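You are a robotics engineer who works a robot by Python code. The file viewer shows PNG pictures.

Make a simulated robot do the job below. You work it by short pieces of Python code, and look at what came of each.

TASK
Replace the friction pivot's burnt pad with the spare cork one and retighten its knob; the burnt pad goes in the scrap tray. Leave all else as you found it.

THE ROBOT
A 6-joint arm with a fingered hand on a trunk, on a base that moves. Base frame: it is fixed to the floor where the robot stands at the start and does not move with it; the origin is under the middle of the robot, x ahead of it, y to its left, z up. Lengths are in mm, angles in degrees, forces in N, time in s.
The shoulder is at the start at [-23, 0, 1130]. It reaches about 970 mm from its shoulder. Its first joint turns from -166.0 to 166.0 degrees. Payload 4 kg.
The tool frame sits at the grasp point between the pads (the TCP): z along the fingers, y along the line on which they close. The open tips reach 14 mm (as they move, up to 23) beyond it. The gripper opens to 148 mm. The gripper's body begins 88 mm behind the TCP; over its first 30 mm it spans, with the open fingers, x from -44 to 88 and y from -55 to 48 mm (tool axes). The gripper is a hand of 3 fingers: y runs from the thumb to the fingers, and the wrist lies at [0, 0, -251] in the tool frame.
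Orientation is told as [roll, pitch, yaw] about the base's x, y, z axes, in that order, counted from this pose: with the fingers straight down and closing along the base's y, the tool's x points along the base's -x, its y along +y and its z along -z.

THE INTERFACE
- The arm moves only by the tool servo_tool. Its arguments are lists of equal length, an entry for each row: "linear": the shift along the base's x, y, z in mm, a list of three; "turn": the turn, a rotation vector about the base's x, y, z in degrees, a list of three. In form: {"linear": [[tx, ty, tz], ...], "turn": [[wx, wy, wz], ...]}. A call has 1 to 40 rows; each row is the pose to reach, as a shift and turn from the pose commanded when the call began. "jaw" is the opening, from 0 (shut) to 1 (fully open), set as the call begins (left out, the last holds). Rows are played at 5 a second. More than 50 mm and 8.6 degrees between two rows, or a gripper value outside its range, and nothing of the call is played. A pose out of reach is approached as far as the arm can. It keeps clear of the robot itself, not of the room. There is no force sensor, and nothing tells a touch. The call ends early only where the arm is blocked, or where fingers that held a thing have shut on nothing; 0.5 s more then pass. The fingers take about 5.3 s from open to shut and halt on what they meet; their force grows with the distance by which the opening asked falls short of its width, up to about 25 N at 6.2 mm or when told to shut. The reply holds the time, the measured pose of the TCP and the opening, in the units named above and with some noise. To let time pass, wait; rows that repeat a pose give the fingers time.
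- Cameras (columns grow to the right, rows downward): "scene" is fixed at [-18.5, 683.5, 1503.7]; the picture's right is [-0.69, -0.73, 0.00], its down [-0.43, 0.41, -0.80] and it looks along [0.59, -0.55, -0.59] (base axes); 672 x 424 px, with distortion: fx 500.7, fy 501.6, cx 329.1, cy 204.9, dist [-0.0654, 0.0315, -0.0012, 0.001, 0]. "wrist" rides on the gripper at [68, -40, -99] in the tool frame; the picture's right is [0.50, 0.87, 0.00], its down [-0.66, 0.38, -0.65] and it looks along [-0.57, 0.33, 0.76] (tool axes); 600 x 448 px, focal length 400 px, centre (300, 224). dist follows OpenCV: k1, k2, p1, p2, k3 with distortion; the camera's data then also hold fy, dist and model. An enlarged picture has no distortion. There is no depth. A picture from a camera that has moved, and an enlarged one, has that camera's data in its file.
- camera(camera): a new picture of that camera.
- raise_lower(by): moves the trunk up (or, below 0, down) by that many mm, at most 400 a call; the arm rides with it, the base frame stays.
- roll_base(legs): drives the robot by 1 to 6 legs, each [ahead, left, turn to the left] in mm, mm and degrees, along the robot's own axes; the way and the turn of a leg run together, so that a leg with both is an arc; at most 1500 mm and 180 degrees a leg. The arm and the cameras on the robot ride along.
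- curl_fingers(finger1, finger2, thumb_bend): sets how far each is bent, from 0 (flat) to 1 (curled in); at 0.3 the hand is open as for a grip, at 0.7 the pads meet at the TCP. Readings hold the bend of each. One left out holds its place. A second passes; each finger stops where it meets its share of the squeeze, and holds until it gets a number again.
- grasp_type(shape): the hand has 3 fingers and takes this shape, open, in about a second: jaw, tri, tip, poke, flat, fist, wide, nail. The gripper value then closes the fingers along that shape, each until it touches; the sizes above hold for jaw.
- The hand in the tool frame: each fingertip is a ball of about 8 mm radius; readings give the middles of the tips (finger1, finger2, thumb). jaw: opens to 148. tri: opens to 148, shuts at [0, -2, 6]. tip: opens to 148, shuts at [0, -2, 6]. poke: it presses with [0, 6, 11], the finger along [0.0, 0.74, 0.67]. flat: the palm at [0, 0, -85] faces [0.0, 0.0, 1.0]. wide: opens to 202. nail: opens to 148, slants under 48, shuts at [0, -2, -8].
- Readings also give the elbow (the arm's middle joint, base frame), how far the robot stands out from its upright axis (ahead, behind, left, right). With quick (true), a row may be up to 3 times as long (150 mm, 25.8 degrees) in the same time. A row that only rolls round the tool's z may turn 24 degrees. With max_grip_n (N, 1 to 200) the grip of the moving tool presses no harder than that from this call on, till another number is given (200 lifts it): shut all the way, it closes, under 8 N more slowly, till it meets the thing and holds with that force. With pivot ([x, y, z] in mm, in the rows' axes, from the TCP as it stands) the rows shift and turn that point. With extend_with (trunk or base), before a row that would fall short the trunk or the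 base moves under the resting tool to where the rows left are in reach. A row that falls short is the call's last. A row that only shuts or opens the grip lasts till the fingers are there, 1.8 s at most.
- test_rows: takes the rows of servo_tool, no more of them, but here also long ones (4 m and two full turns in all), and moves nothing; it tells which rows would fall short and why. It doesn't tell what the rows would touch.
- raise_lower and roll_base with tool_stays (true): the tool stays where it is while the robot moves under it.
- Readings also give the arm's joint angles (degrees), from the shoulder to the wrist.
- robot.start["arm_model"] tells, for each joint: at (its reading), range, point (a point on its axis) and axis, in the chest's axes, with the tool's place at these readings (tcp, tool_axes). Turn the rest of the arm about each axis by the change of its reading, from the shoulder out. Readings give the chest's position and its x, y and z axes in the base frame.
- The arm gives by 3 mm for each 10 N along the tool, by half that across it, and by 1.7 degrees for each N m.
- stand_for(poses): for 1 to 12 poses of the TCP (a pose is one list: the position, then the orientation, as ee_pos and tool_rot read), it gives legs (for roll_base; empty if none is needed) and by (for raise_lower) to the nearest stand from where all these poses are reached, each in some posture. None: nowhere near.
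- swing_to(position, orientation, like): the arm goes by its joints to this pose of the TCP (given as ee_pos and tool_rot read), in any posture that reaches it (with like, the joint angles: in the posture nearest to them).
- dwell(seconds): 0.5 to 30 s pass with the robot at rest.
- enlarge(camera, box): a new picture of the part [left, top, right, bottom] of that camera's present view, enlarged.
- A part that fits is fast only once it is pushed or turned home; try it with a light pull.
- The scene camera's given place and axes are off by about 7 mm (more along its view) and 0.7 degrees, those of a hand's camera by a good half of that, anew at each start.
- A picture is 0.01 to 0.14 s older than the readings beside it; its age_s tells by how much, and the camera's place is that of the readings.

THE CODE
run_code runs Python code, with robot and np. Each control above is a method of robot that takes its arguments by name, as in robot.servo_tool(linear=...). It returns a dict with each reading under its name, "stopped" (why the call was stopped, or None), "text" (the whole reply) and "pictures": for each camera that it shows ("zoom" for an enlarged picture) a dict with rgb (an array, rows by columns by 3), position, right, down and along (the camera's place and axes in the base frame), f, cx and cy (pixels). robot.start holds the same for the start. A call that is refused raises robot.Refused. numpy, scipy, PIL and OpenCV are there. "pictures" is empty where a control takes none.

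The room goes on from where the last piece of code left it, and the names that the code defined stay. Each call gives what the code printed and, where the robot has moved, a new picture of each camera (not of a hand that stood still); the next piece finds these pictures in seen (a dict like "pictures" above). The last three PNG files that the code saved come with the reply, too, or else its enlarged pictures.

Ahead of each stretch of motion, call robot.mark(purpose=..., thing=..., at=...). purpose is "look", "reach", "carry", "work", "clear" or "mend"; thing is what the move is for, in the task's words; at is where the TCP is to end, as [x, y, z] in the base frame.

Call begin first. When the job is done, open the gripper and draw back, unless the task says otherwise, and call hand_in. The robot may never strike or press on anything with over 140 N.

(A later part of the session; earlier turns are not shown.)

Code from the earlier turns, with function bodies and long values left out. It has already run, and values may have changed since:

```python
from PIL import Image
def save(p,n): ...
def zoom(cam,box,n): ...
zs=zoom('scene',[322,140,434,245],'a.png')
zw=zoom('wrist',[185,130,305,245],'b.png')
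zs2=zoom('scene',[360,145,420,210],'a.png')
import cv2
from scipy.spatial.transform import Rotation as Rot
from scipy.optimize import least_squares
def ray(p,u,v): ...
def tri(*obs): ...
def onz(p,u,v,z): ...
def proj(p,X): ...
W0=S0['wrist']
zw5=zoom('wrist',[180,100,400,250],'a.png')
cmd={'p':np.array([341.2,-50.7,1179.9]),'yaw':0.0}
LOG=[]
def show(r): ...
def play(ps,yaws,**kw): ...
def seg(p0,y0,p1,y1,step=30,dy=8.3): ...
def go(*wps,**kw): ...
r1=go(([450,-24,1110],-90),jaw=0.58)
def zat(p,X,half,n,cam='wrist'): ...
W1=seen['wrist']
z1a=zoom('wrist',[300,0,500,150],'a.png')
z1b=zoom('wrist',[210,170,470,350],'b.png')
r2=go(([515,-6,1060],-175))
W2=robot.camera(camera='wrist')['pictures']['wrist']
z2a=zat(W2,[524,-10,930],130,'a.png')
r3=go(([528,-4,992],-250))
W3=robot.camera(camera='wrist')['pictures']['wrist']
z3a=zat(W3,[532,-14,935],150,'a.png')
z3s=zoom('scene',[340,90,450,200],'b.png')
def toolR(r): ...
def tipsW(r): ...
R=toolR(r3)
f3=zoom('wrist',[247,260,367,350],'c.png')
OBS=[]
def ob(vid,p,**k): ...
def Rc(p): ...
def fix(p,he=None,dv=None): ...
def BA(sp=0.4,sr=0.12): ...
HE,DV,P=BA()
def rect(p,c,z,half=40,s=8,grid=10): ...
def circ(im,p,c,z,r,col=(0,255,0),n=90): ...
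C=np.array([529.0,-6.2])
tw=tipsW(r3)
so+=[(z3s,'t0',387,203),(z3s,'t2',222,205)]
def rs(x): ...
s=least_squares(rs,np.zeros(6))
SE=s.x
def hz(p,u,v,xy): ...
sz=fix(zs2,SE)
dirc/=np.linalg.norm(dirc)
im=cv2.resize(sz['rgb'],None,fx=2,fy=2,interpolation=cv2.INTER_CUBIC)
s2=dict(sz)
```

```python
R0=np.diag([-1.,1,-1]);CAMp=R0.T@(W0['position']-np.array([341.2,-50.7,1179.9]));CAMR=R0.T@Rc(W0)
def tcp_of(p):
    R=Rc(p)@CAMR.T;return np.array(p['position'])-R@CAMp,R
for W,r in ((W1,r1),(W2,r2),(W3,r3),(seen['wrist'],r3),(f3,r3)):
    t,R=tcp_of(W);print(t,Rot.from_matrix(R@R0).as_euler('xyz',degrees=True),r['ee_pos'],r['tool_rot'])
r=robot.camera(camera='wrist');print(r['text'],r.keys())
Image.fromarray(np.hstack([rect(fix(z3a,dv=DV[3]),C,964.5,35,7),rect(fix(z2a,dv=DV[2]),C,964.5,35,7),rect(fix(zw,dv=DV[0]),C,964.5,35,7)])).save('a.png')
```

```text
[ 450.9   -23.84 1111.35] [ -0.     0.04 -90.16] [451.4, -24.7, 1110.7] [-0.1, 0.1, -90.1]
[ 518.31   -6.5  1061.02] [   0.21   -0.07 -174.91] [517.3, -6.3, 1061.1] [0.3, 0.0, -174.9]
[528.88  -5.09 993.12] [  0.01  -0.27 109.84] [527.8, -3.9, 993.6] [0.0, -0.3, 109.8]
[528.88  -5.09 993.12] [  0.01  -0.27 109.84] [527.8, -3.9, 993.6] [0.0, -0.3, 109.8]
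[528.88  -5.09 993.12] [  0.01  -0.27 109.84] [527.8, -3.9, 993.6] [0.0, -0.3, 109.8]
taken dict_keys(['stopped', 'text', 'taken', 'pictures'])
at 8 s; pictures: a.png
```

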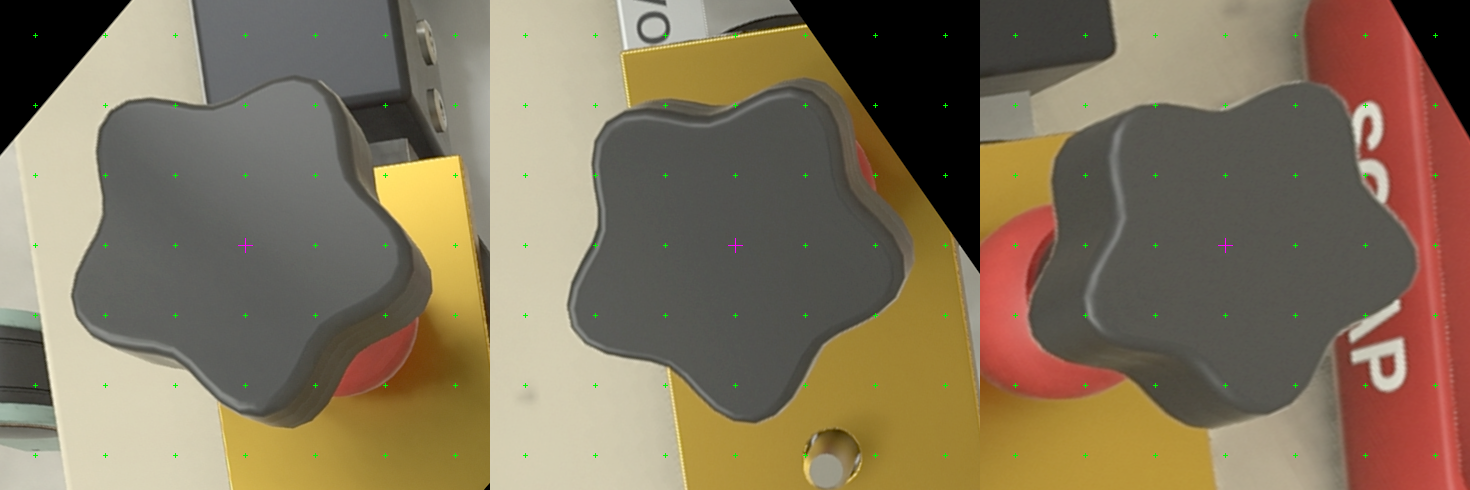

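```python
CAMp=np.array([68.4,-39.5,-98.8])
C=np.array([530.0,-6.6])
r=go(([529.5,-6.3,963.5],-255,10),jaw=0.44)
r=play([cmd['p']],[cmd['yaw']],jaw=0.0)
W4=robot.camera(camera='wrist')['pictures']['wrist'];print(tcp_of(W4)[0])
SB=[360,135,420,200]
z4s=zoom('scene',SB,'b.png')
```

```text
t 9.0 pos [529.8, -8.2, 962.7] rot [0.0, 0.0, 104.9] w 59.6 stop None 
 tips [[31.2, 17.5, 4.7], [-31.4, 17.7, 5.3], [0.3, -37.4, 5.1]] bend [0.55, 0.55, 0.54] 
 q [0.8, 30.7, 0.0, 91.0, 0.1, 51.1, 164.3] cmd [529.5  -6.3 963.5] -255.0
t 10.7 pos [528.7, -5.5, 963.8] rot [0.0, 0.0, 104.9] w 41.9 stop None 
 tips [[24.2, 14.1, 5.2], [-25.9, 16.5, 4.8], [-0.3, -25.2, 6.0]] bend [0.6, 0.58, 0.6] 
 q [0.8, 30.7, 0.0, 91.0, 0.2, 51.0, 164.2] cmd [529.5  -6.3 963.5] -255.0
[530.23  -7.21 962.73]
at 11 s; pictures: scene, wrist, b.png
```

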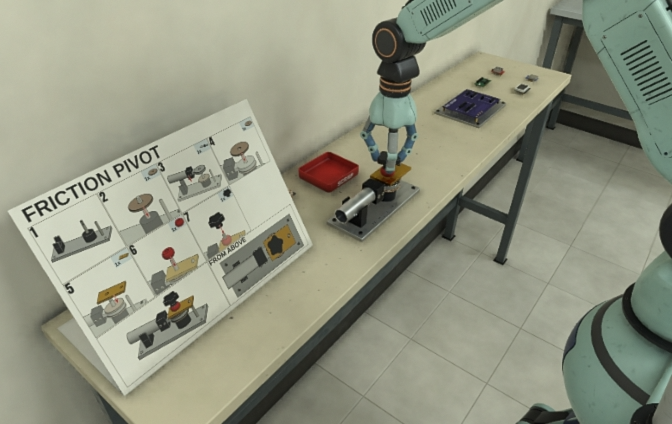

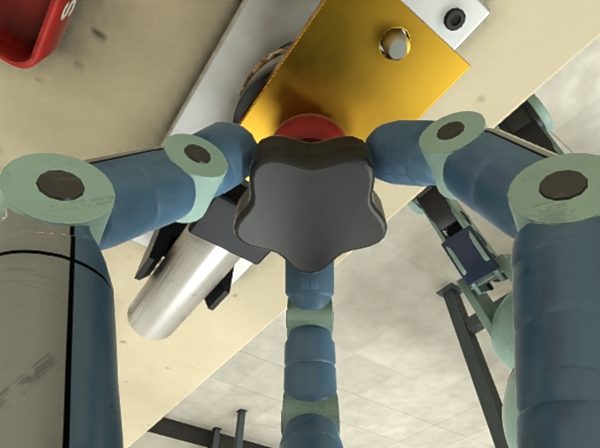

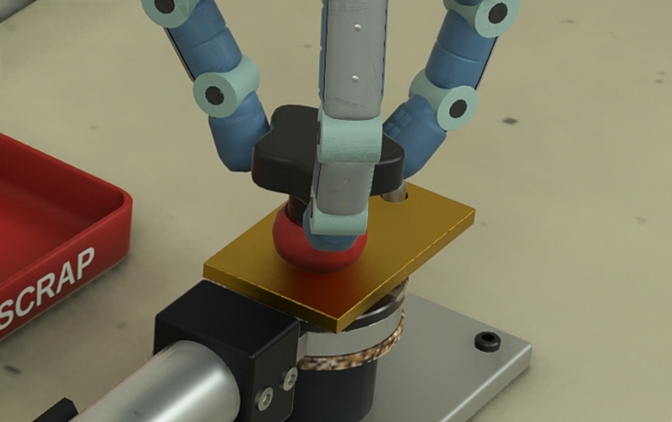

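```python
def roll(to,dz=0,step=23.5,first=(),**kw):
    y0=cmd['yaw'];sg=np.sign(to-y0);ys=[];y=y0
    for f in first: y+=sg*f;ys.append(y)
    n=int(np.ceil(abs(to-y)/step));ys+=[y+(to-y)*(i+1)/n for i in range(n)]
    ps=[cmd['p']+[0,0,dz*(a-y0)/(to-y0)] for a in ys]
    return play(ps,ys,**kw)
z4a=zoom('wrist',[190,100,430,280],'c.png')
robot.mark(purpose='work',thing='knob',at=[530,-6,965])
try: r=roll(76,dz=1.5,first=(6,12,18))
except robot.Refused as e:
    print(e); r=roll(76,first=(6,12,18))
W5=robot.camera(camera='wrist')['pictures']['wrist'];print(tcp_of(W5)[0])
z5s=zoom('scene',SB,'b.png');z5a=zoom('wrist',[190,100,430,280],'a.png')
```

```text
t 14.5 pos [529.8, -5.8, 964.1] rot [0.0, -0.2, 76.2] w 41.4 stop None 
 tips [[25.1, 13.1, 4.8], [-24.3, 16.2, 4.9], [0.1, -26.7, 5.9]] bend [0.59, 0.59, 0.59] 
 q [0.7, 30.6, 0.0, 91.0, 0.2, 51.2, -167.1] cmd [529.5  -6.3 965. ] 76.0
[529.17  -6.49 964.57]
at 14 s; pictures: scene, wrist, c.png, b.png, a.png
```

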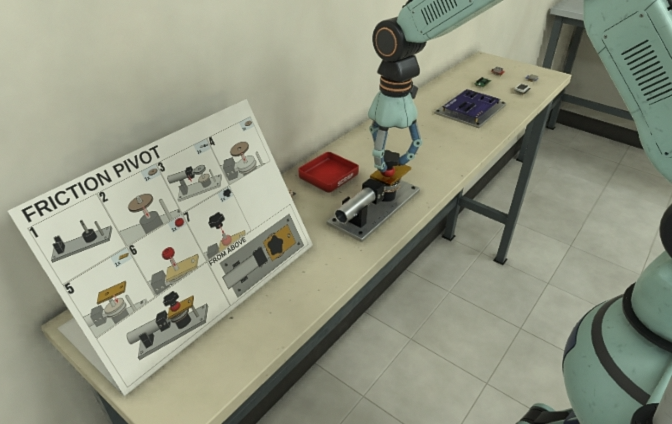

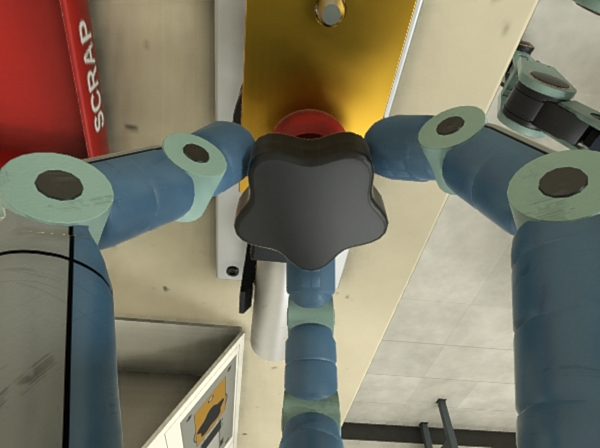

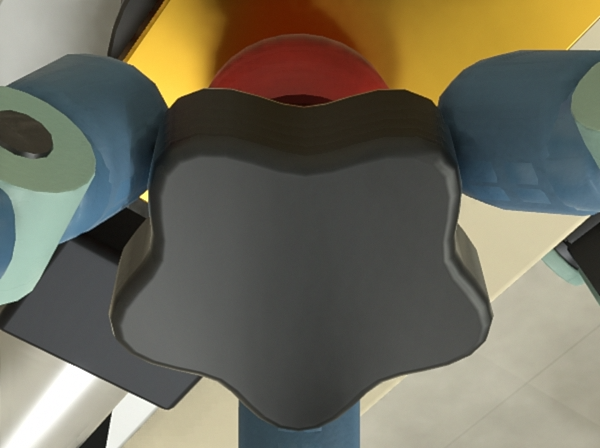

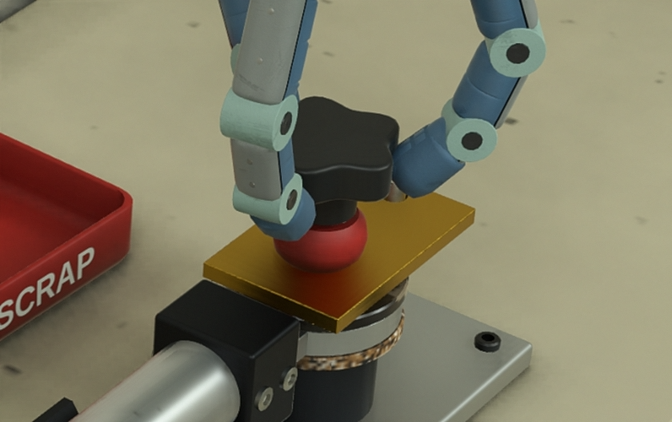

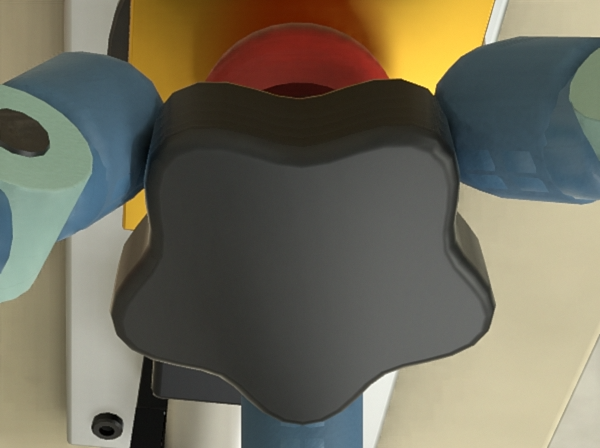

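```python
def grip(j,**kw): return play([cmd['p']],[cmd['yaw']],jaw=j,**kw)
grip(0.43)
roll(-260)
Wb=robot.camera(camera='wrist')['pictures']['wrist'];print(tcp_of(Wb)[0]);z6o=zoom('wrist',[190,100,430,280],'c.png')
grip(0.0)
r=roll(76,dz=3.0,first=(12,))
W6=robot.camera(camera='wrist')['pictures']['wrist'];print(tcp_of(W6)[0])
z6s=zoom('scene',SB,'b.png');z6a=zoom('wrist',[190,100,430,280],'a.png')
```

```text
t 15.6 pos [530.4, -6.6, 965.3] rot [0.0, 0.0, 76.1] w 64.4 stop None 
 tips [[35.2, 20.7, 6.2], [-34.7, 20.1, 6.1], [0.3, -40.2, 5.7]] bend [0.53, 0.52, 0.53] 
 q [0.6, 30.6, 0.0, 90.7, 0.1, 51.5, -166.8] cmd [529.5  -6.3 965. ] 76.0
t 19.1 pos [530.0, -6.5, 966.2] rot [0.0, -0.4, 99.7] w 64.0 stop None 
 tips [[35.2, 20.7, 6.2], [-35.5, 20.2, 5.6], [0.3, -40.2, 5.7]] bend [0.53, 0.52, 0.53] 
 q [0.8, 30.5, 0.0, 90.8, 0.5, 51.3, 169.1] cmd [529.5  -6.3 965. ] -260.0
[530.78  -6.42 965.79]
t 20.7 pos [530.4, -7.7, 964.6] rot [-0.1, -0.2, 100.0] w 40.9 stop None 
 tips [[25.1, 15.1, 6.0], [-25.4, 15.5, 5.8], [-0.4, -26.2, 5.0]] bend [0.59, 0.59, 0.59] 
 q [0.8, 30.6, 0.0, 90.8, 0.4, 51.3, 168.9] cmd [529.5  -6.3 965. ] -260.0
t 24.2 pos [529.5, -7.8, 966.0] rot [0.1, -0.2, 76.2] w 41.0 stop None 
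 tips [[25.6, 13.4, 6.2], [-24.7, 13.5, 5.9], [0.3, -26.6, 5.3]] bend [0.59, 0.59, 0.59] 
 q [0.8, 30.4, 0.0, 91.0, 0.4, 51.3, -167.2] cmd [529.5  -6.3 968. ] 76.0
[530.21  -7.47 965.48]
at 24 s; pictures: scene, wrist, c.png, b.png, a.png
```

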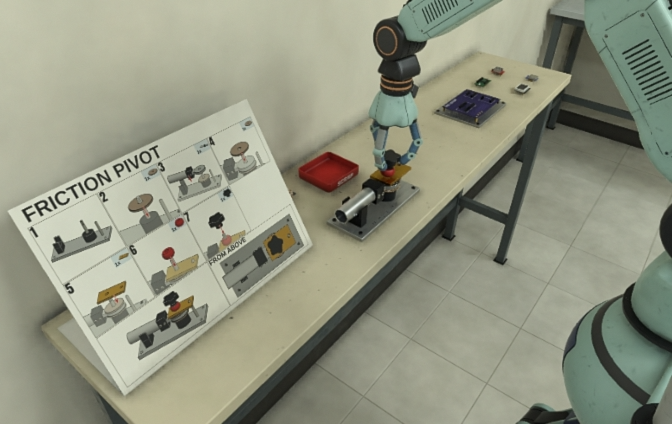

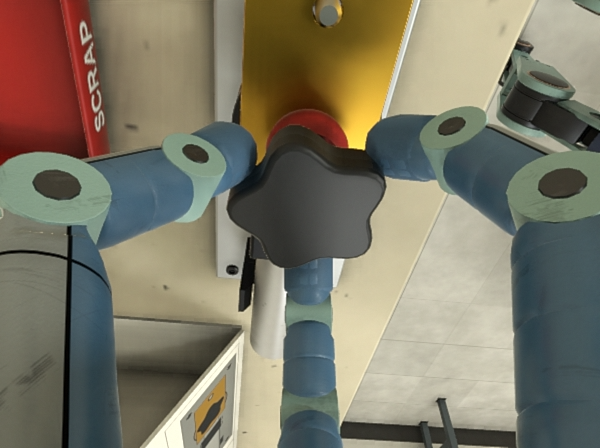

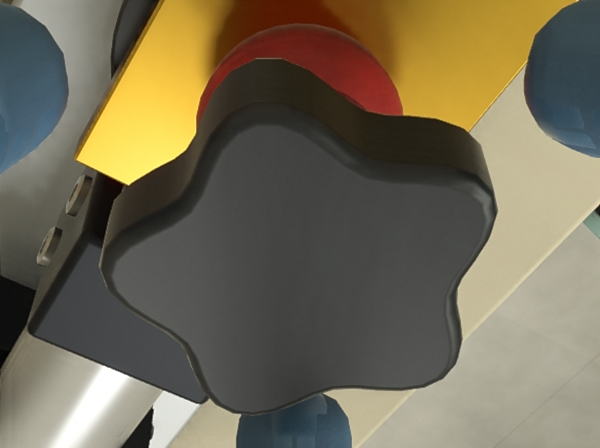

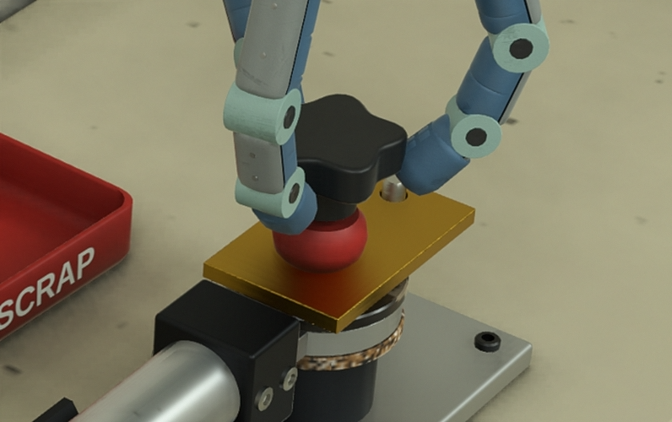

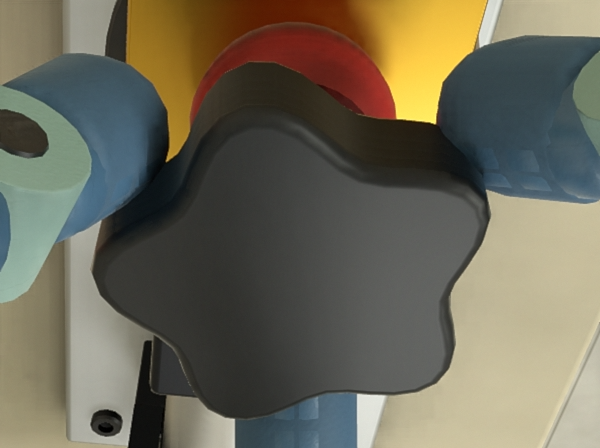

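```python
def look(box=[190,100,430,280],sb=None):
    W=robot.camera(camera='wrist')['pictures']['wrist'];print('cam tcp',tcp_of(W)[0])
    s=zoom('scene',sb or SB,'b.png');a=zoom('wrist',box,'a.png');return W,a,s
grip(0.42)
roll(-260,dz=-2)
grip(0.0)
r=roll(76,dz=3.3,first=(12,))
W7,z7a,z7s=look()
```

```text
t 25.3 pos [531.1, -6.9, 966.8] rot [0.0, -0.2, 75.9] w 63.4 stop None 
 tips [[33.6, 20.0, 5.3], [-33.8, 20.5, 6.2], [0.2, -38.6, 6.7]] bend [0.53, 0.53, 0.53] 
 q [0.8, 30.3, 0.0, 90.9, 0.4, 51.4, -166.9] cmd [529.5  -6.3 968. ] 76.0
t 28.9 pos [529.4, -7.7, 966.3] rot [-0.1, -0.4, 100.2] w 63.3 stop None 
 tips [[33.6, 20.0, 5.3], [-33.8, 20.5, 6.2], [0.2, -38.6, 6.7]] bend [0.53, 0.53, 0.53] 
 q [0.8, 30.4, 0.0, 90.9, 0.5, 51.4, 168.7] cmd [529.5  -6.3 966. ] -260.0
t 30.5 pos [531.2, -5.6, 964.6] rot [-0.1, -0.3, 100.1] w 42.5 stop None 
 tips [[23.8, 13.6, 5.5], [-24.8, 14.2, 6.5], [0.1, -28.2, 4.1]] bend [0.6, 0.59, 0.58] 
 q [0.9, 30.4, 0.0, 91.0, 0.6, 51.2, 168.6] cmd [529.5  -6.3 966. ] -260.0
t 33.9 pos [529.3, -6.8, 966.9] rot [0.3, 0.1, 76.2] w 41.6 stop None 
 tips [[24.6, 14.9, 5.6], [-23.7, 14.5, 5.4], [-0.2, -26.6, 4.3]] bend [0.59, 0.59, 0.59] 
 q [0.8, 30.5, 0.0, 90.5, 0.2, 52.0, -167.0] cmd [529.5  -6.3 969.3] 76.0
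cam tcp [530.26  -6.43 967.66]
at 34 s; pictures: scene, wrist, b.png, a.png
```

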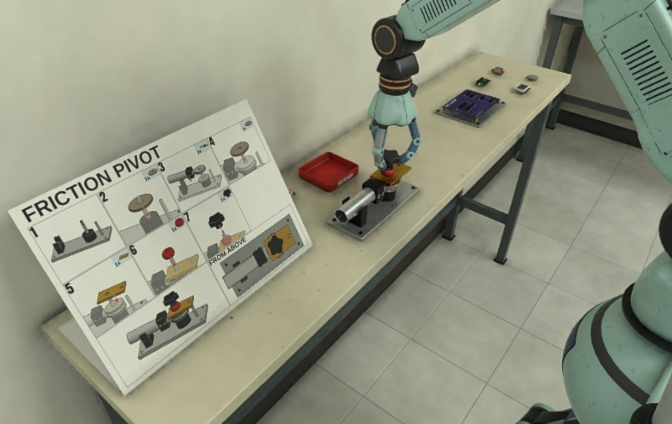

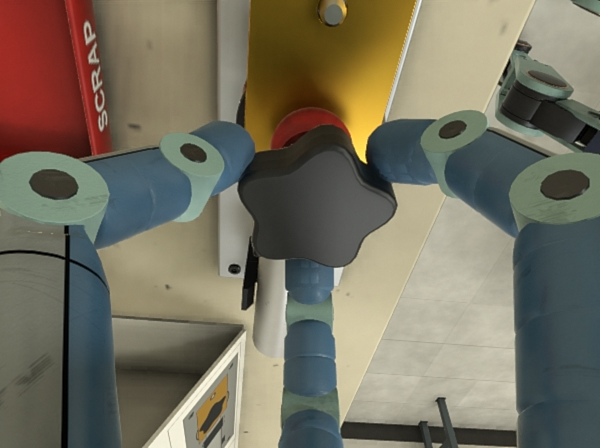

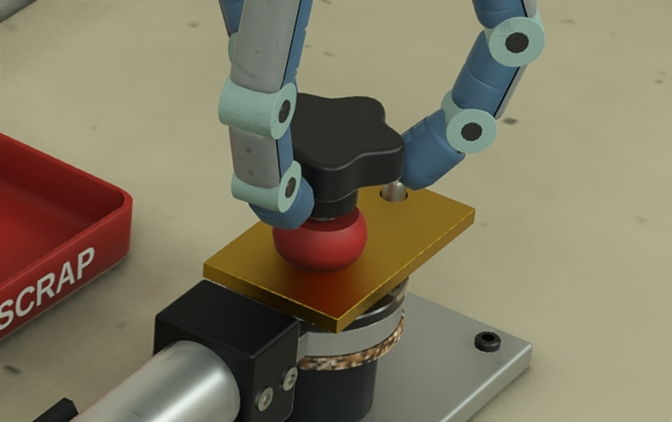

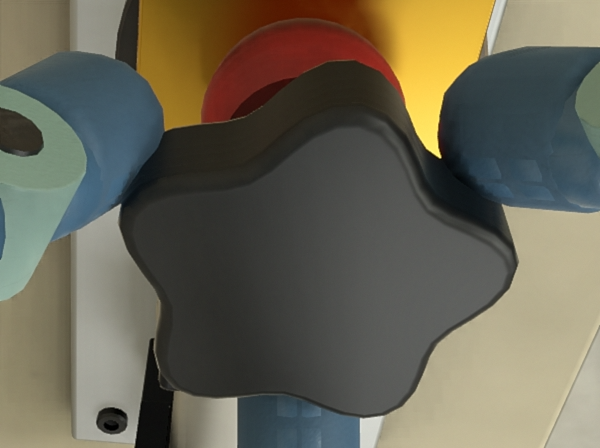

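```python
r=go((cmd['p']+[0,0,3.5],None,2))
W8,z8a,z8s=look()
```

```text
t 34.4 pos [529.2, -6.8, 967.2] rot [0.3, 0.0, 75.9] w 41.5 stop None 
 tips [[24.6, 14.9, 5.6], [-23.7, 14.5, 5.4], [-0.3, -27.9, 4.8]] bend [0.59, 0.59, 0.59] 
 q [0.8, 30.3, 0.0, 90.7, 0.2, 51.9, -166.8] cmd [529.5  -6.3 972.8] 76.0
cam tcp [530.45  -7.26 967.4 ]
at 34 s; pictures: scene, wrist, b.png, a.png
```

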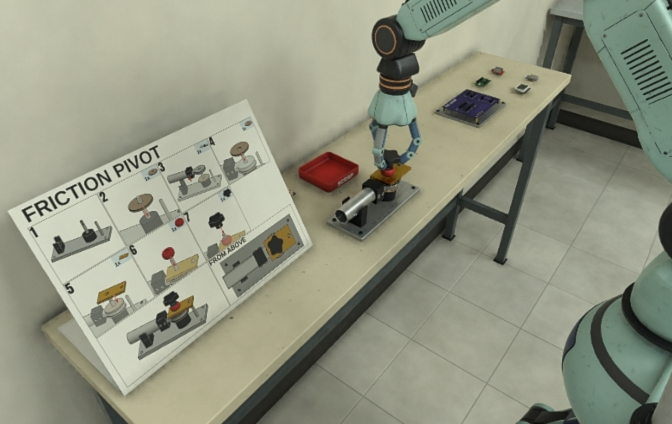

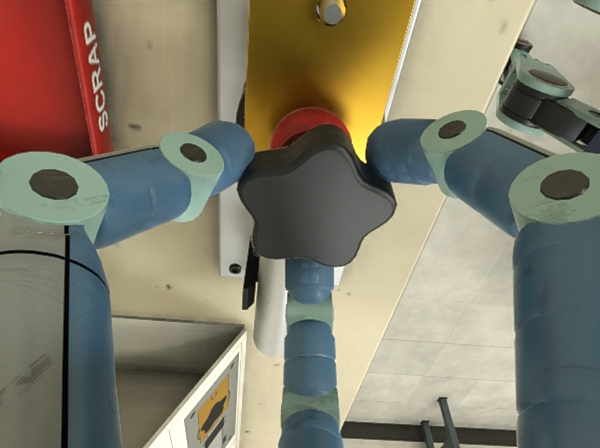

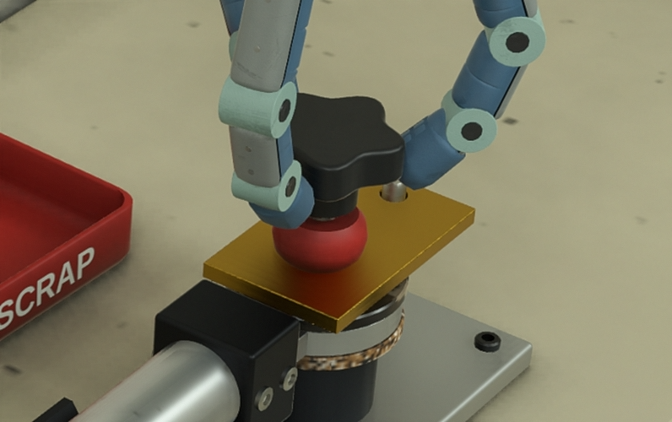

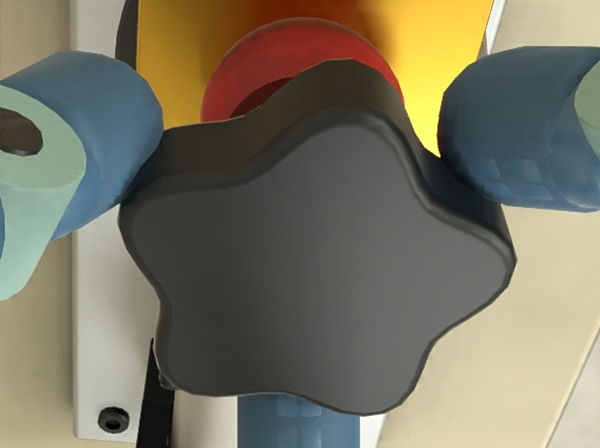

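```python
play([[529.5,-6.3,967.3]]*1,[76],jaw=0.42)
if LOG[-1]['gripper_width']<56: grip(0.42)
roll(-260)
grip(0.0)
r=roll(76,dz=4.8,first=(12,))
W9,z9a,z9s=look()
```

```text
t 35.1 pos [531.0, -5.6, 968.1] rot [0.1, 0.1, 75.9] w 47.7 stop None 
 tips [[28.0, 15.9, 6.6], [-27.2, 16.1, 6.3], [0.6, -30.9, 6.9]] bend [0.57, 0.57, 0.57] 
 q [0.7, 30.4, 0.0, 90.5, 0.2, 51.8, -166.6] cmd [529.5  -6.3 967.3] 76.0
t 35.6 pos [530.1, -6.6, 966.6] rot [0.2, 0.1, 75.9] w 62.0 stop None 
 tips [[34.1, 20.0, 5.9], [-34.4, 19.7, 5.8], [0.1, -38.2, 6.4]] bend [0.53, 0.53, 0.53] 
 q [0.7, 30.4, 0.0, 90.6, 0.2, 51.8, -166.6] cmd [529.5  -6.3 967.3] 76.0
t 39.1 pos [529.6, -6.7, 966.7] rot [-0.1, -0.2, 99.9] w 61.8 stop None 
 tips [[34.1, 20.0, 5.9], [-34.4, 19.7, 5.8], [0.1, -38.2, 6.4]] bend [0.53, 0.53, 0.53] 
 q [0.7, 30.2, 0.0, 90.9, 0.4, 51.5, 169.1] cmd [529.5  -6.3 967.3] -260.0
t 40.6 pos [530.1, -6.0, 966.7] rot [0.0, -0.1, 100.2] w 42.1 stop None 
 tips [[23.8, 14.8, 5.5], [-25.6, 15.5, 6.0], [-0.2, -27.0, 5.1]] bend [0.59, 0.59, 0.59] 
 q [0.7, 30.3, 0.0, 91.0, 0.3, 51.4, 168.9] cmd [529.5  -6.3 967.3] -260.0
t 44.0 pos [530.1, -5.7, 969.3] rot [0.3, -0.1, 76.0] w 42.1 stop None 
 tips [[25.4, 14.3, 5.3], [-25.0, 15.3, 6.2], [-0.2, -27.0, 5.1]] bend [0.59, 0.59, 0.59] 
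 q [0.6, 30.2, 0.0, 90.7, 0.2, 52.1, -166.7] cmd [529.5  -6.3 972.1] 76.0
cam tcp [529.6   -5.86 969.73]
at 44 s; pictures: scene, wrist, b.png, a.png
```

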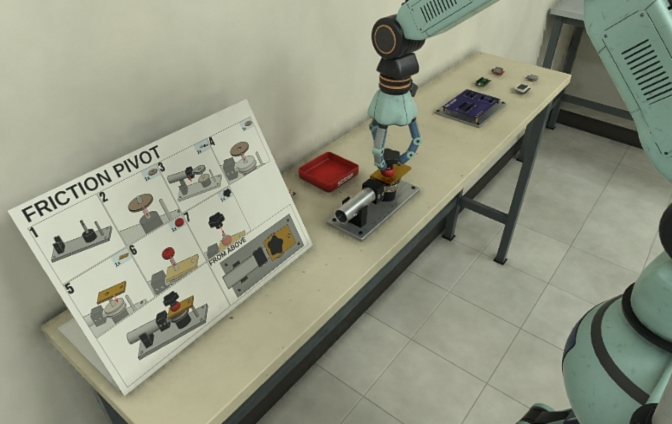

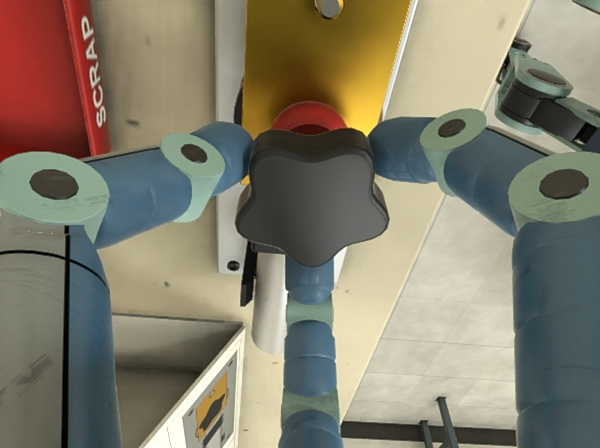

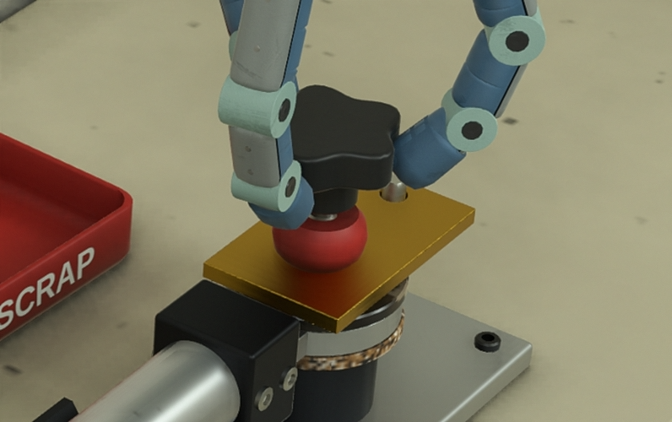

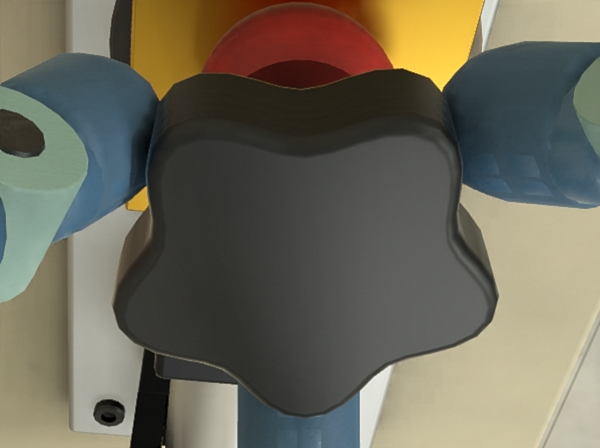

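```python
grip(0.42)
roll(-260,dz=969.5-cmd['p'][2])
grip(0.0)
r=roll(76,dz=5.2,first=(12,))
W10,z10a,z10s=look()
```

```text
t 45.0 pos [529.1, -4.9, 971.8] rot [0.0, 0.1, 76.1] w 63.7 stop None 
 tips [[33.7, 19.5, 6.0], [-34.0, 20.2, 5.8], [-0.2, -38.4, 4.7]] bend [0.53, 0.53, 0.53] 
 q [0.6, 29.8, 0.0, 90.5, 0.1, 52.3, -166.7] cmd [529.5  -6.3 972.1] 76.0
t 48.5 pos [530.2, -5.9, 971.0] rot [0.3, -0.1, 99.8] w 61.9 stop None 
 tips [[34.2, 18.4, 5.9], [-33.7, 19.0, 5.7], [0.3, -39.2, 6.4]] bend [0.53, 0.53, 0.54] 
 q [0.7, 30.3, 0.0, 90.3, 0.1, 52.4, 169.4] cmd [529.5  -6.3 969.5] -260.0
t 50.0 pos [530.5, -6.4, 970.7] rot [0.1, 0.0, 100.0] w 40.8 stop None 
 tips [[24.2, 15.6, 6.0], [-25.3, 15.1, 6.9], [0.3, -26.1, 6.2]] bend [0.59, 0.59, 0.6] 
 q [0.8, 30.2, 0.0, 90.5, 0.3, 52.2, 169.2] cmd [529.5  -6.3 969.5] -260.0
t 53.7 pos [528.6, -7.0, 975.1] rot [0.0, 0.0, 76.2] w 41.2 stop None 
 tips [[24.2, 15.6, 6.0], [-25.3, 15.1, 6.9], [0.3, -26.1, 6.2]] bend [0.59, 0.59, 0.6] 
 q [0.7, 29.8, 0.0, 90.5, 0.2, 52.4, -167.0] cmd [529.5  -6.3 974.7] 76.0
cam tcp [529.94  -6.14 973.94]
at 54 s; pictures: scene, wrist, b.png, a.png
```

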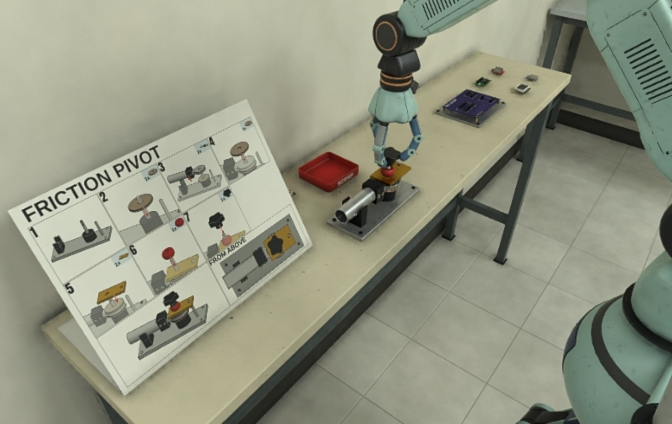

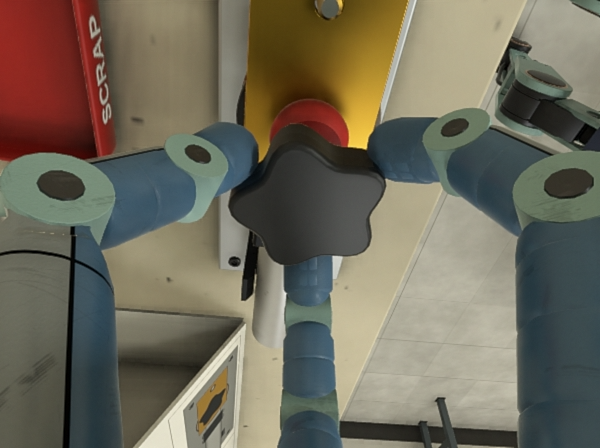

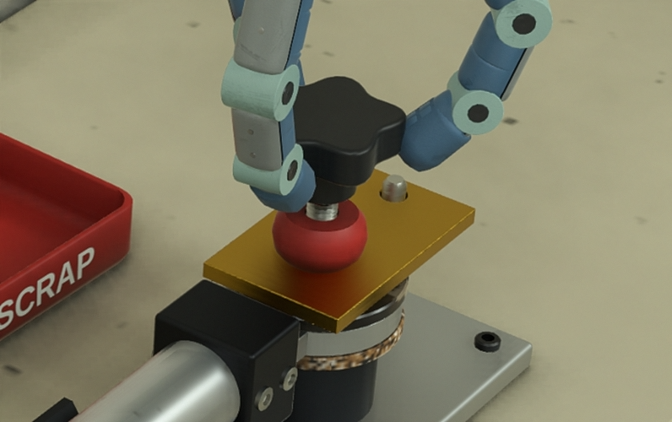

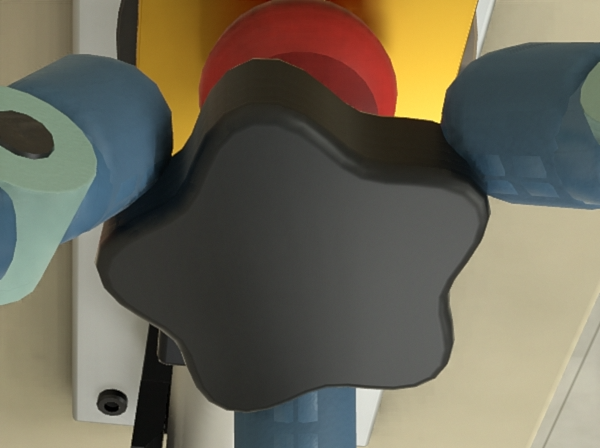

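```python
a=onz(fix(z1b,dv=DV[1]),294,161,860);print(a,proj(fix(W2),a),proj(fix(W0),a),proj(fix(zs2,SE),a),proj(fix(z3s,SE),a))
print(tri((fix(z1b,dv=DV[1]),294,161),(fix(W2,dv=DV[2]),585,87),(fix(W0,dv=DV[0]),72,136)))
print('base corner',tri((fix(z1a,dv=DV[1]),39,315),(fix(zw5,dv=DV[0]),69,55),(fix(z3a,dv=DV[3]),619,4)),tri((fix(z1a,dv=DV[1]),39,315),(fix(zw5,dv=DV[0]),69,55)))
s=fix(z10s,SE)
print('hub bottom',hz(s,323,205,C+11*dirc),'red top',hz(s,322,229,C+11*dirc),'red bot',hz(s,320,272,C+11*dirc),'head bottom',hz(s,345,178,C+25*dirc),'top',hz(s,330,116,C))
print('base',hz(fix(zs2,SE),531,284,(497.5,-84)),hz(fix(zs2,SE),530,305,(497.5,-84)))
```

```text
[ 603.77 -209.58  860.  ] [585.1   88.42] [ 71.28 135.71] [510.66  52.46] [418.62 242.89]
(array([ 604.08, -209.86,  859.44]), [0.1, 0.13, 0.19])
base corner (array([496.55, -86.47, 867.04]), [0.48, 0.81, 0.36]) (array([495.93, -86.06, 868.42]), [0.55, 0.55])
hub bottom [522.3    1.33 949.  ] red top [522.     1.09 940.04] red bot [521.51   0.7  923.76] head bottom [508.88   8.59 968.22] top [529.46  -7.03 975.03]
base [495.86 -85.11 866.4 ] [495.31 -85.48 857.76]
at 54 s; pictures: none, as the robot has not moved
```

```python
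KP=np.array([510,-165.])
robot.mark(purpose='carry',thing='knob',at=[510,-165,884])
r=go(([529.5,-6.3,984],None,5),([529,-12,998],None,20),([520,-90,995],None,35),([512,-150,960],None,35),([510,-165,915],None,25),([510,-165,890],None,12))
W11,z11a,z11s=look(sb=[400,110,480,180])
```

```text
t 55.3 pos [523.4, -71.7, 995.8] rot [0.1, 0.9, 75.1] w 41.2 stop None 
 tips [[24.2, 15.6, 6.0], [-24.9, 14.5, 6.0], [0.3, -26.1, 6.2]] bend [0.59, 0.59, 0.6] 
 q [7.4, 27.9, 0.0, 89.9, 0.1, 55.1, -172.5] cmd [ 510. -165.  890.] 76.0
cam tcp [523.2  -71.51 995.19]
at 55 s; pictures: scene, wrist, b.png, a.png
```

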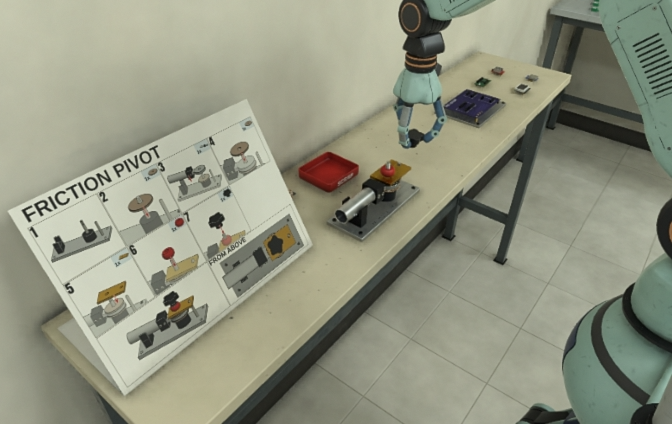

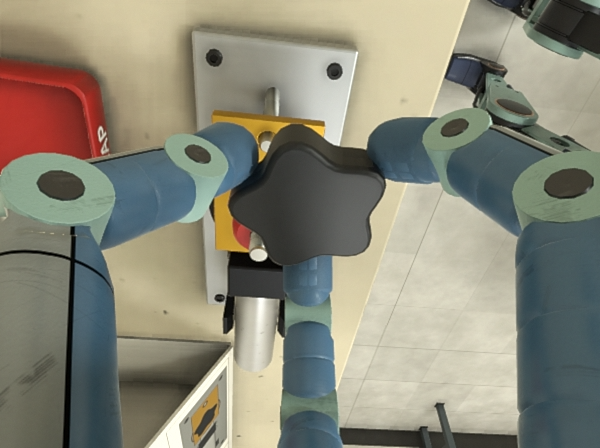

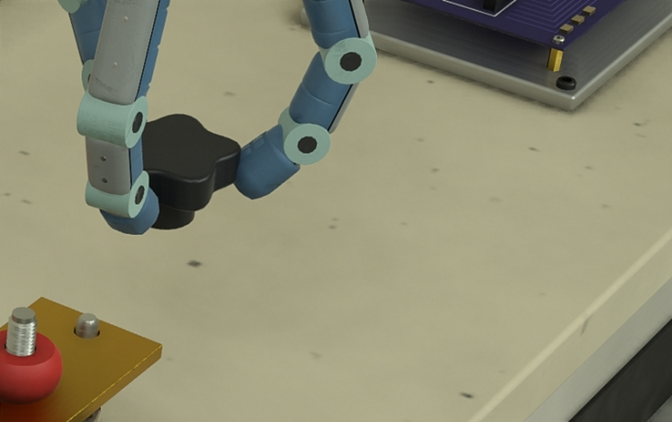

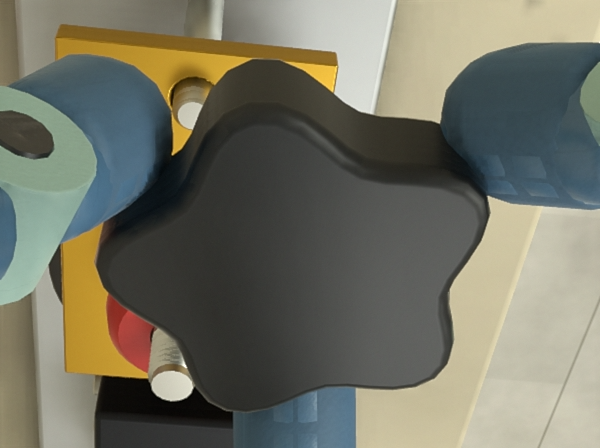

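```python
print(r['text']);print(r.keys())
z11b=zoom('wrist',[190,20,370,155],'c.png')
z11t=zoom('scene',[360,145,420,210],'b.png')
```

```text
t: 55.3
ee_pos: [523.4, -71.7, 995.8]
tool_rot: [0.1, 0.9, 75.1]
gripper_width: 41.2
shape: jaw
bend: [0.59, 0.59, 0.6]
fingertips: [[24.2, 15.6, 6.0], [-24.9, 14.5, 6.0], [0.3, -26.1, 6.2]]
joint angles: [7.4, 27.9, 0.0, 89.9, 0.1, 55.1, -172.5]
elbow: [221.5, -26.9, 1412.2]
out of reach, approached as far as the arm can: row 6 (row 6: joint 6 at its end (1 is at the shoulder); short by 21.0 mm and 1.0 degrees)
joints allow a turn about the tool's z of: [340.0, 0.0]
trunk travel left (down, up): [-279.0, 38.0]
robot x, y, heading: [1.4, 1.4, 0.2]
stands out: [592.0, 275.0, 331.0, 260.0]
chest position: [-52.9, 0.2, 1133.2]
chest axes: [[0.9918, 0.0, -0.1278], [0.0, 1.0, -0.0001], [0.1278, 0.0001, 0.9918]]
dict_keys(['stopped', 'text', 't', 'ee_pos', 'tool_rot', 'gripper_width', 'shape', 'bend', 'fingertips', 'joint angles', 'elbow', 'out of reach, approached as far as the arm can', "joints allow a turn about the tool's z of", 'trunk travel left (down, up)', 'robot x, y, heading', 'stands out', 'chest position', 'chest axes', 'pictures'])
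at 55 s; pictures: c.png, b.png
```

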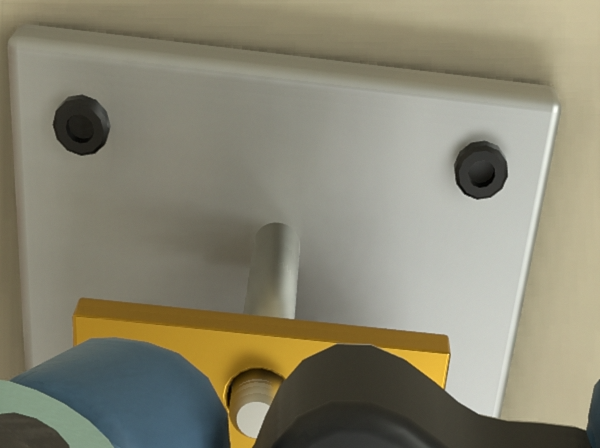

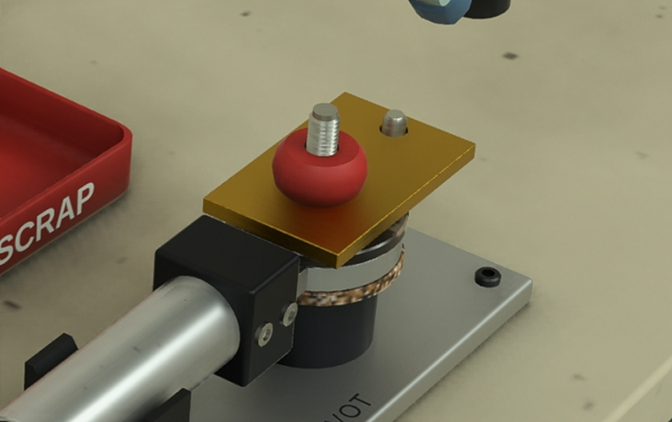

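```python
t=robot.test_rows(linear=[[0,0,0]],turn=[[0,0,0]]);print(t['text'],t.keys());print(tipsW(r))
t=robot.test_rows(linear=[[-13,-93,-110]],turn=[[0,0,-20]]);print(t['text'])
print('stud',tri((fix(z11a),172,383),(fix(z11t,SE),324,110)))
```

```text
every row is in reach
fingertips at the last pose, as now bent (base frame): [[503.0, -90.0, 992.0], [517.0, -42.0, 990.0], [549.0, -76.0, 991.0]] dict_keys(['stopped', 'text', 'every row is in reach', 'fingertips at the last pose, as now bent (base frame)', 'pictures'])
[[502.07 -91.16 990.21]
 [515.76 -44.   989.43]
 [548.51 -78.79 989.56]]
every row is in reach
fingertips at the last pose, as now bent (base frame): [[485.0, -175.0, 882.0], [514.0, -134.0, 880.0], [533.0, -178.0, 881.0]]
stud (array([528.74,  -5.99, 953.99]), [0.06, 0.06])
at 55 s; pictures: scene, wrist
```

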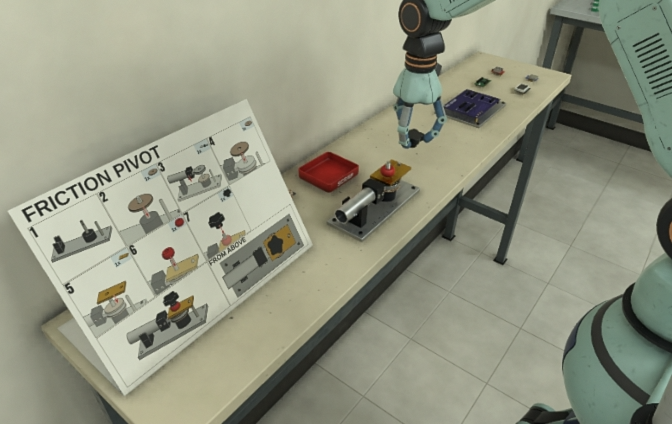

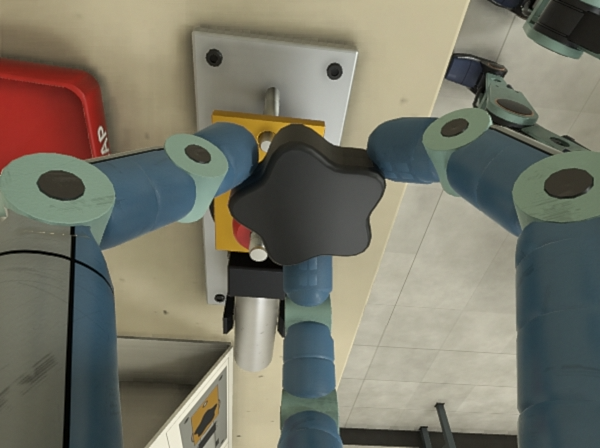

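```python
print(Rot.from_matrix(tcp_of(W11)[1]@R0).as_euler('xyz',degrees=True))
def Rz(y): return Rot.from_euler('z',y,degrees=True)
cmd['p']=np.array([523.4,-71.2,996.0]);cmd['yaw']=75.1;cmd['R']=Rot.from_euler('xyz',[0.05,0.9,75.1],degrees=True)
TILT=Rot.identity()
def play(ps,yaws,**kw):
    lin=[[float(a) for a in (np.array(p)-cmd['p'])] for p in ps]
    turn=[[float(a) for a in (TILT*Rz(y)*cmd['R'].inv()).as_rotvec(degrees=True)] for y in yaws]
    if all(abs(t[0])+abs(t[1])<1e-6 for t in turn): turn=[[0,0,float(y-cmd['yaw'])] for y in yaws]
    r=robot.servo_tool(linear=lin,turn=turn,**kw)
    cmd['p']=np.array(ps[-1],float);cmd['yaw']=float(yaws[-1]);cmd['R']=TILT*Rz(yaws[-1])
    LOG.append(r);show(r)
    if r['stopped'] or 'out of reach' in r['text']: print(r['text']);raise RuntimeError('short')
    return r
r=go(([516,-125,975],62,30),([510,-160,930],54,30),([510,-165,905],52,25),([510,-165,890],None,10))
W12,z12a,z12s=look(sb=[405,125,475,185])
print(Rot.from_matrix(tcp_of(W12)[1]@R0).as_euler('xyz',degrees=True))
```

```text
[ 0.08  0.9  75.09]
t 57.3 pos [511.5, -164.2, 890.8] rot [-0.2, -0.2, 52.4] w 41.0 stop None 
 tips [[24.2, 15.6, 6.0], [-24.9, 14.5, 6.0], [0.3, -26.1, 6.2]] bend [0.59, 0.59, 0.6] 
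 q [17.2, 38.2, 0.0, 91.4, 3.3, 43.1, -161.8] cmd [ 510. -165.  890.] 52.0
cam tcp [ 511.72 -163.41  891.14]
[-0.13 -0.02 52.41]
at 57 s; pictures: scene, wrist, b.png, a.png
```

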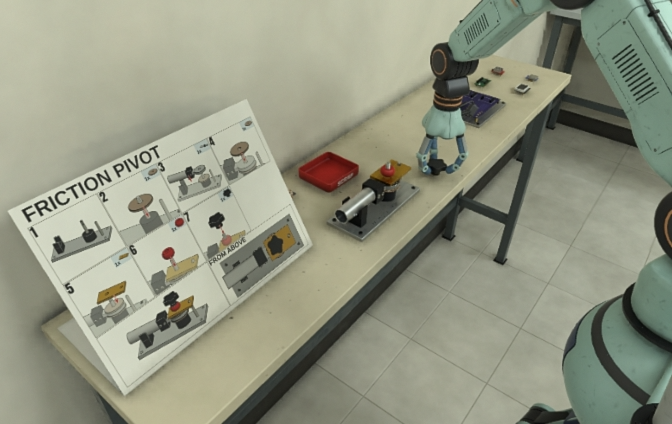

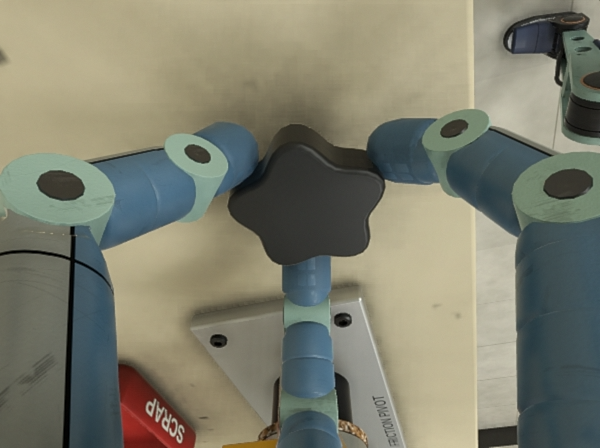

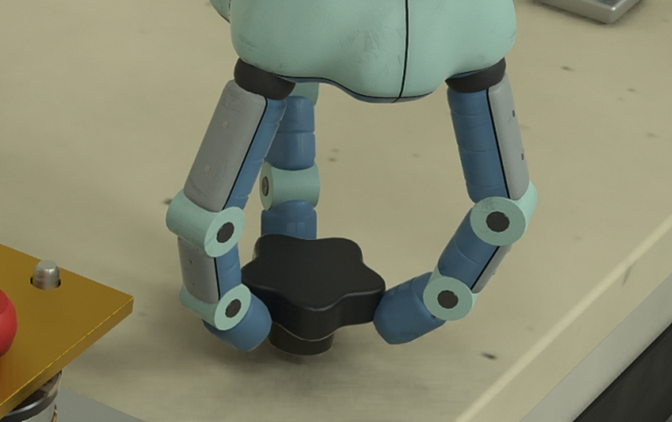

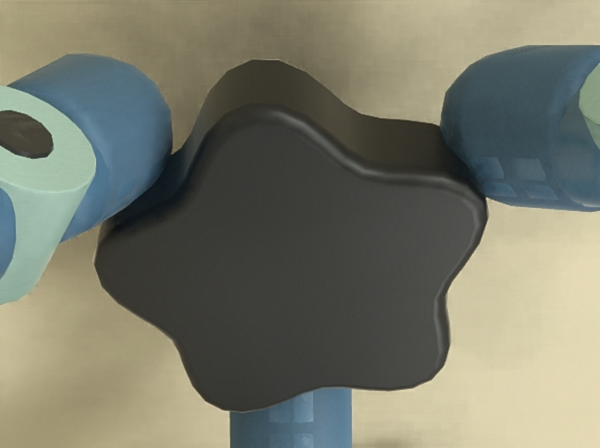

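```python
cmd['p']=np.array([511.2,-163.8,890.9])
r=go(([511.2,-163.8,882.5],None,3))
W13,z13a,z13s=look(sb=[405,125,475,185])
def shift(a,b,box):
    x0,y0,x1,y1=box;A=cv2.cvtColor(a['rgb'],cv2.COLOR_RGB2GRAY).astype(np.float32);B=cv2.cvtColor(b['rgb'],cv2.COLOR_RGB2GRAY).astype(np.float32)
    m=cv2.matchTemplate(B,A[y0:y1,x0:x1],cv2.TM_CCOEFF_NORMED);_,v,_,(x,y)=cv2.minMaxLoc(m)
    f=lambda l,c,r:0.5*(l-r)/(l-2*c+r)
    try: dx=f(*m[y,x-1:x+2]);dy=f(*m[y-1:y+2,x])
    except: dx=dy=0
    return round(x+dx-x0,2),round(y+dy-y0,2),round(v,3)
print(shift(z12s,z13s,[245,235,385,335]),shift(z12s,z13s,[240,10,500,120]))
print(proj(fix(z12s,SE),[[511,-164,890],[511,-164,889]]))
```

```text
t 58.0 pos [511.4, -163.1, 882.7] rot [-0.2, -0.2, 52.4] w 41.1 stop None 
 tips [[25.5, 14.1, 5.3], [-25.1, 13.7, 4.7], [-0.5, -26.6, 6.4]] bend [0.59, 0.59, 0.59] 
 q [17.1, 39.1, 0.0, 91.4, 3.4, 42.3, -161.9] cmd [ 511.2 -163.8  882.5] 52.0
cam tcp [ 511.7  -164.29  881.79]
(np.float32(-3.13), np.float32(20.1), 0.982) (np.float32(-4.09), np.float32(23.12), 0.995)
[[316.91 276.05]
 [316.49 278.65]]
at 58 s; pictures: scene, wrist, b.png, a.png
```

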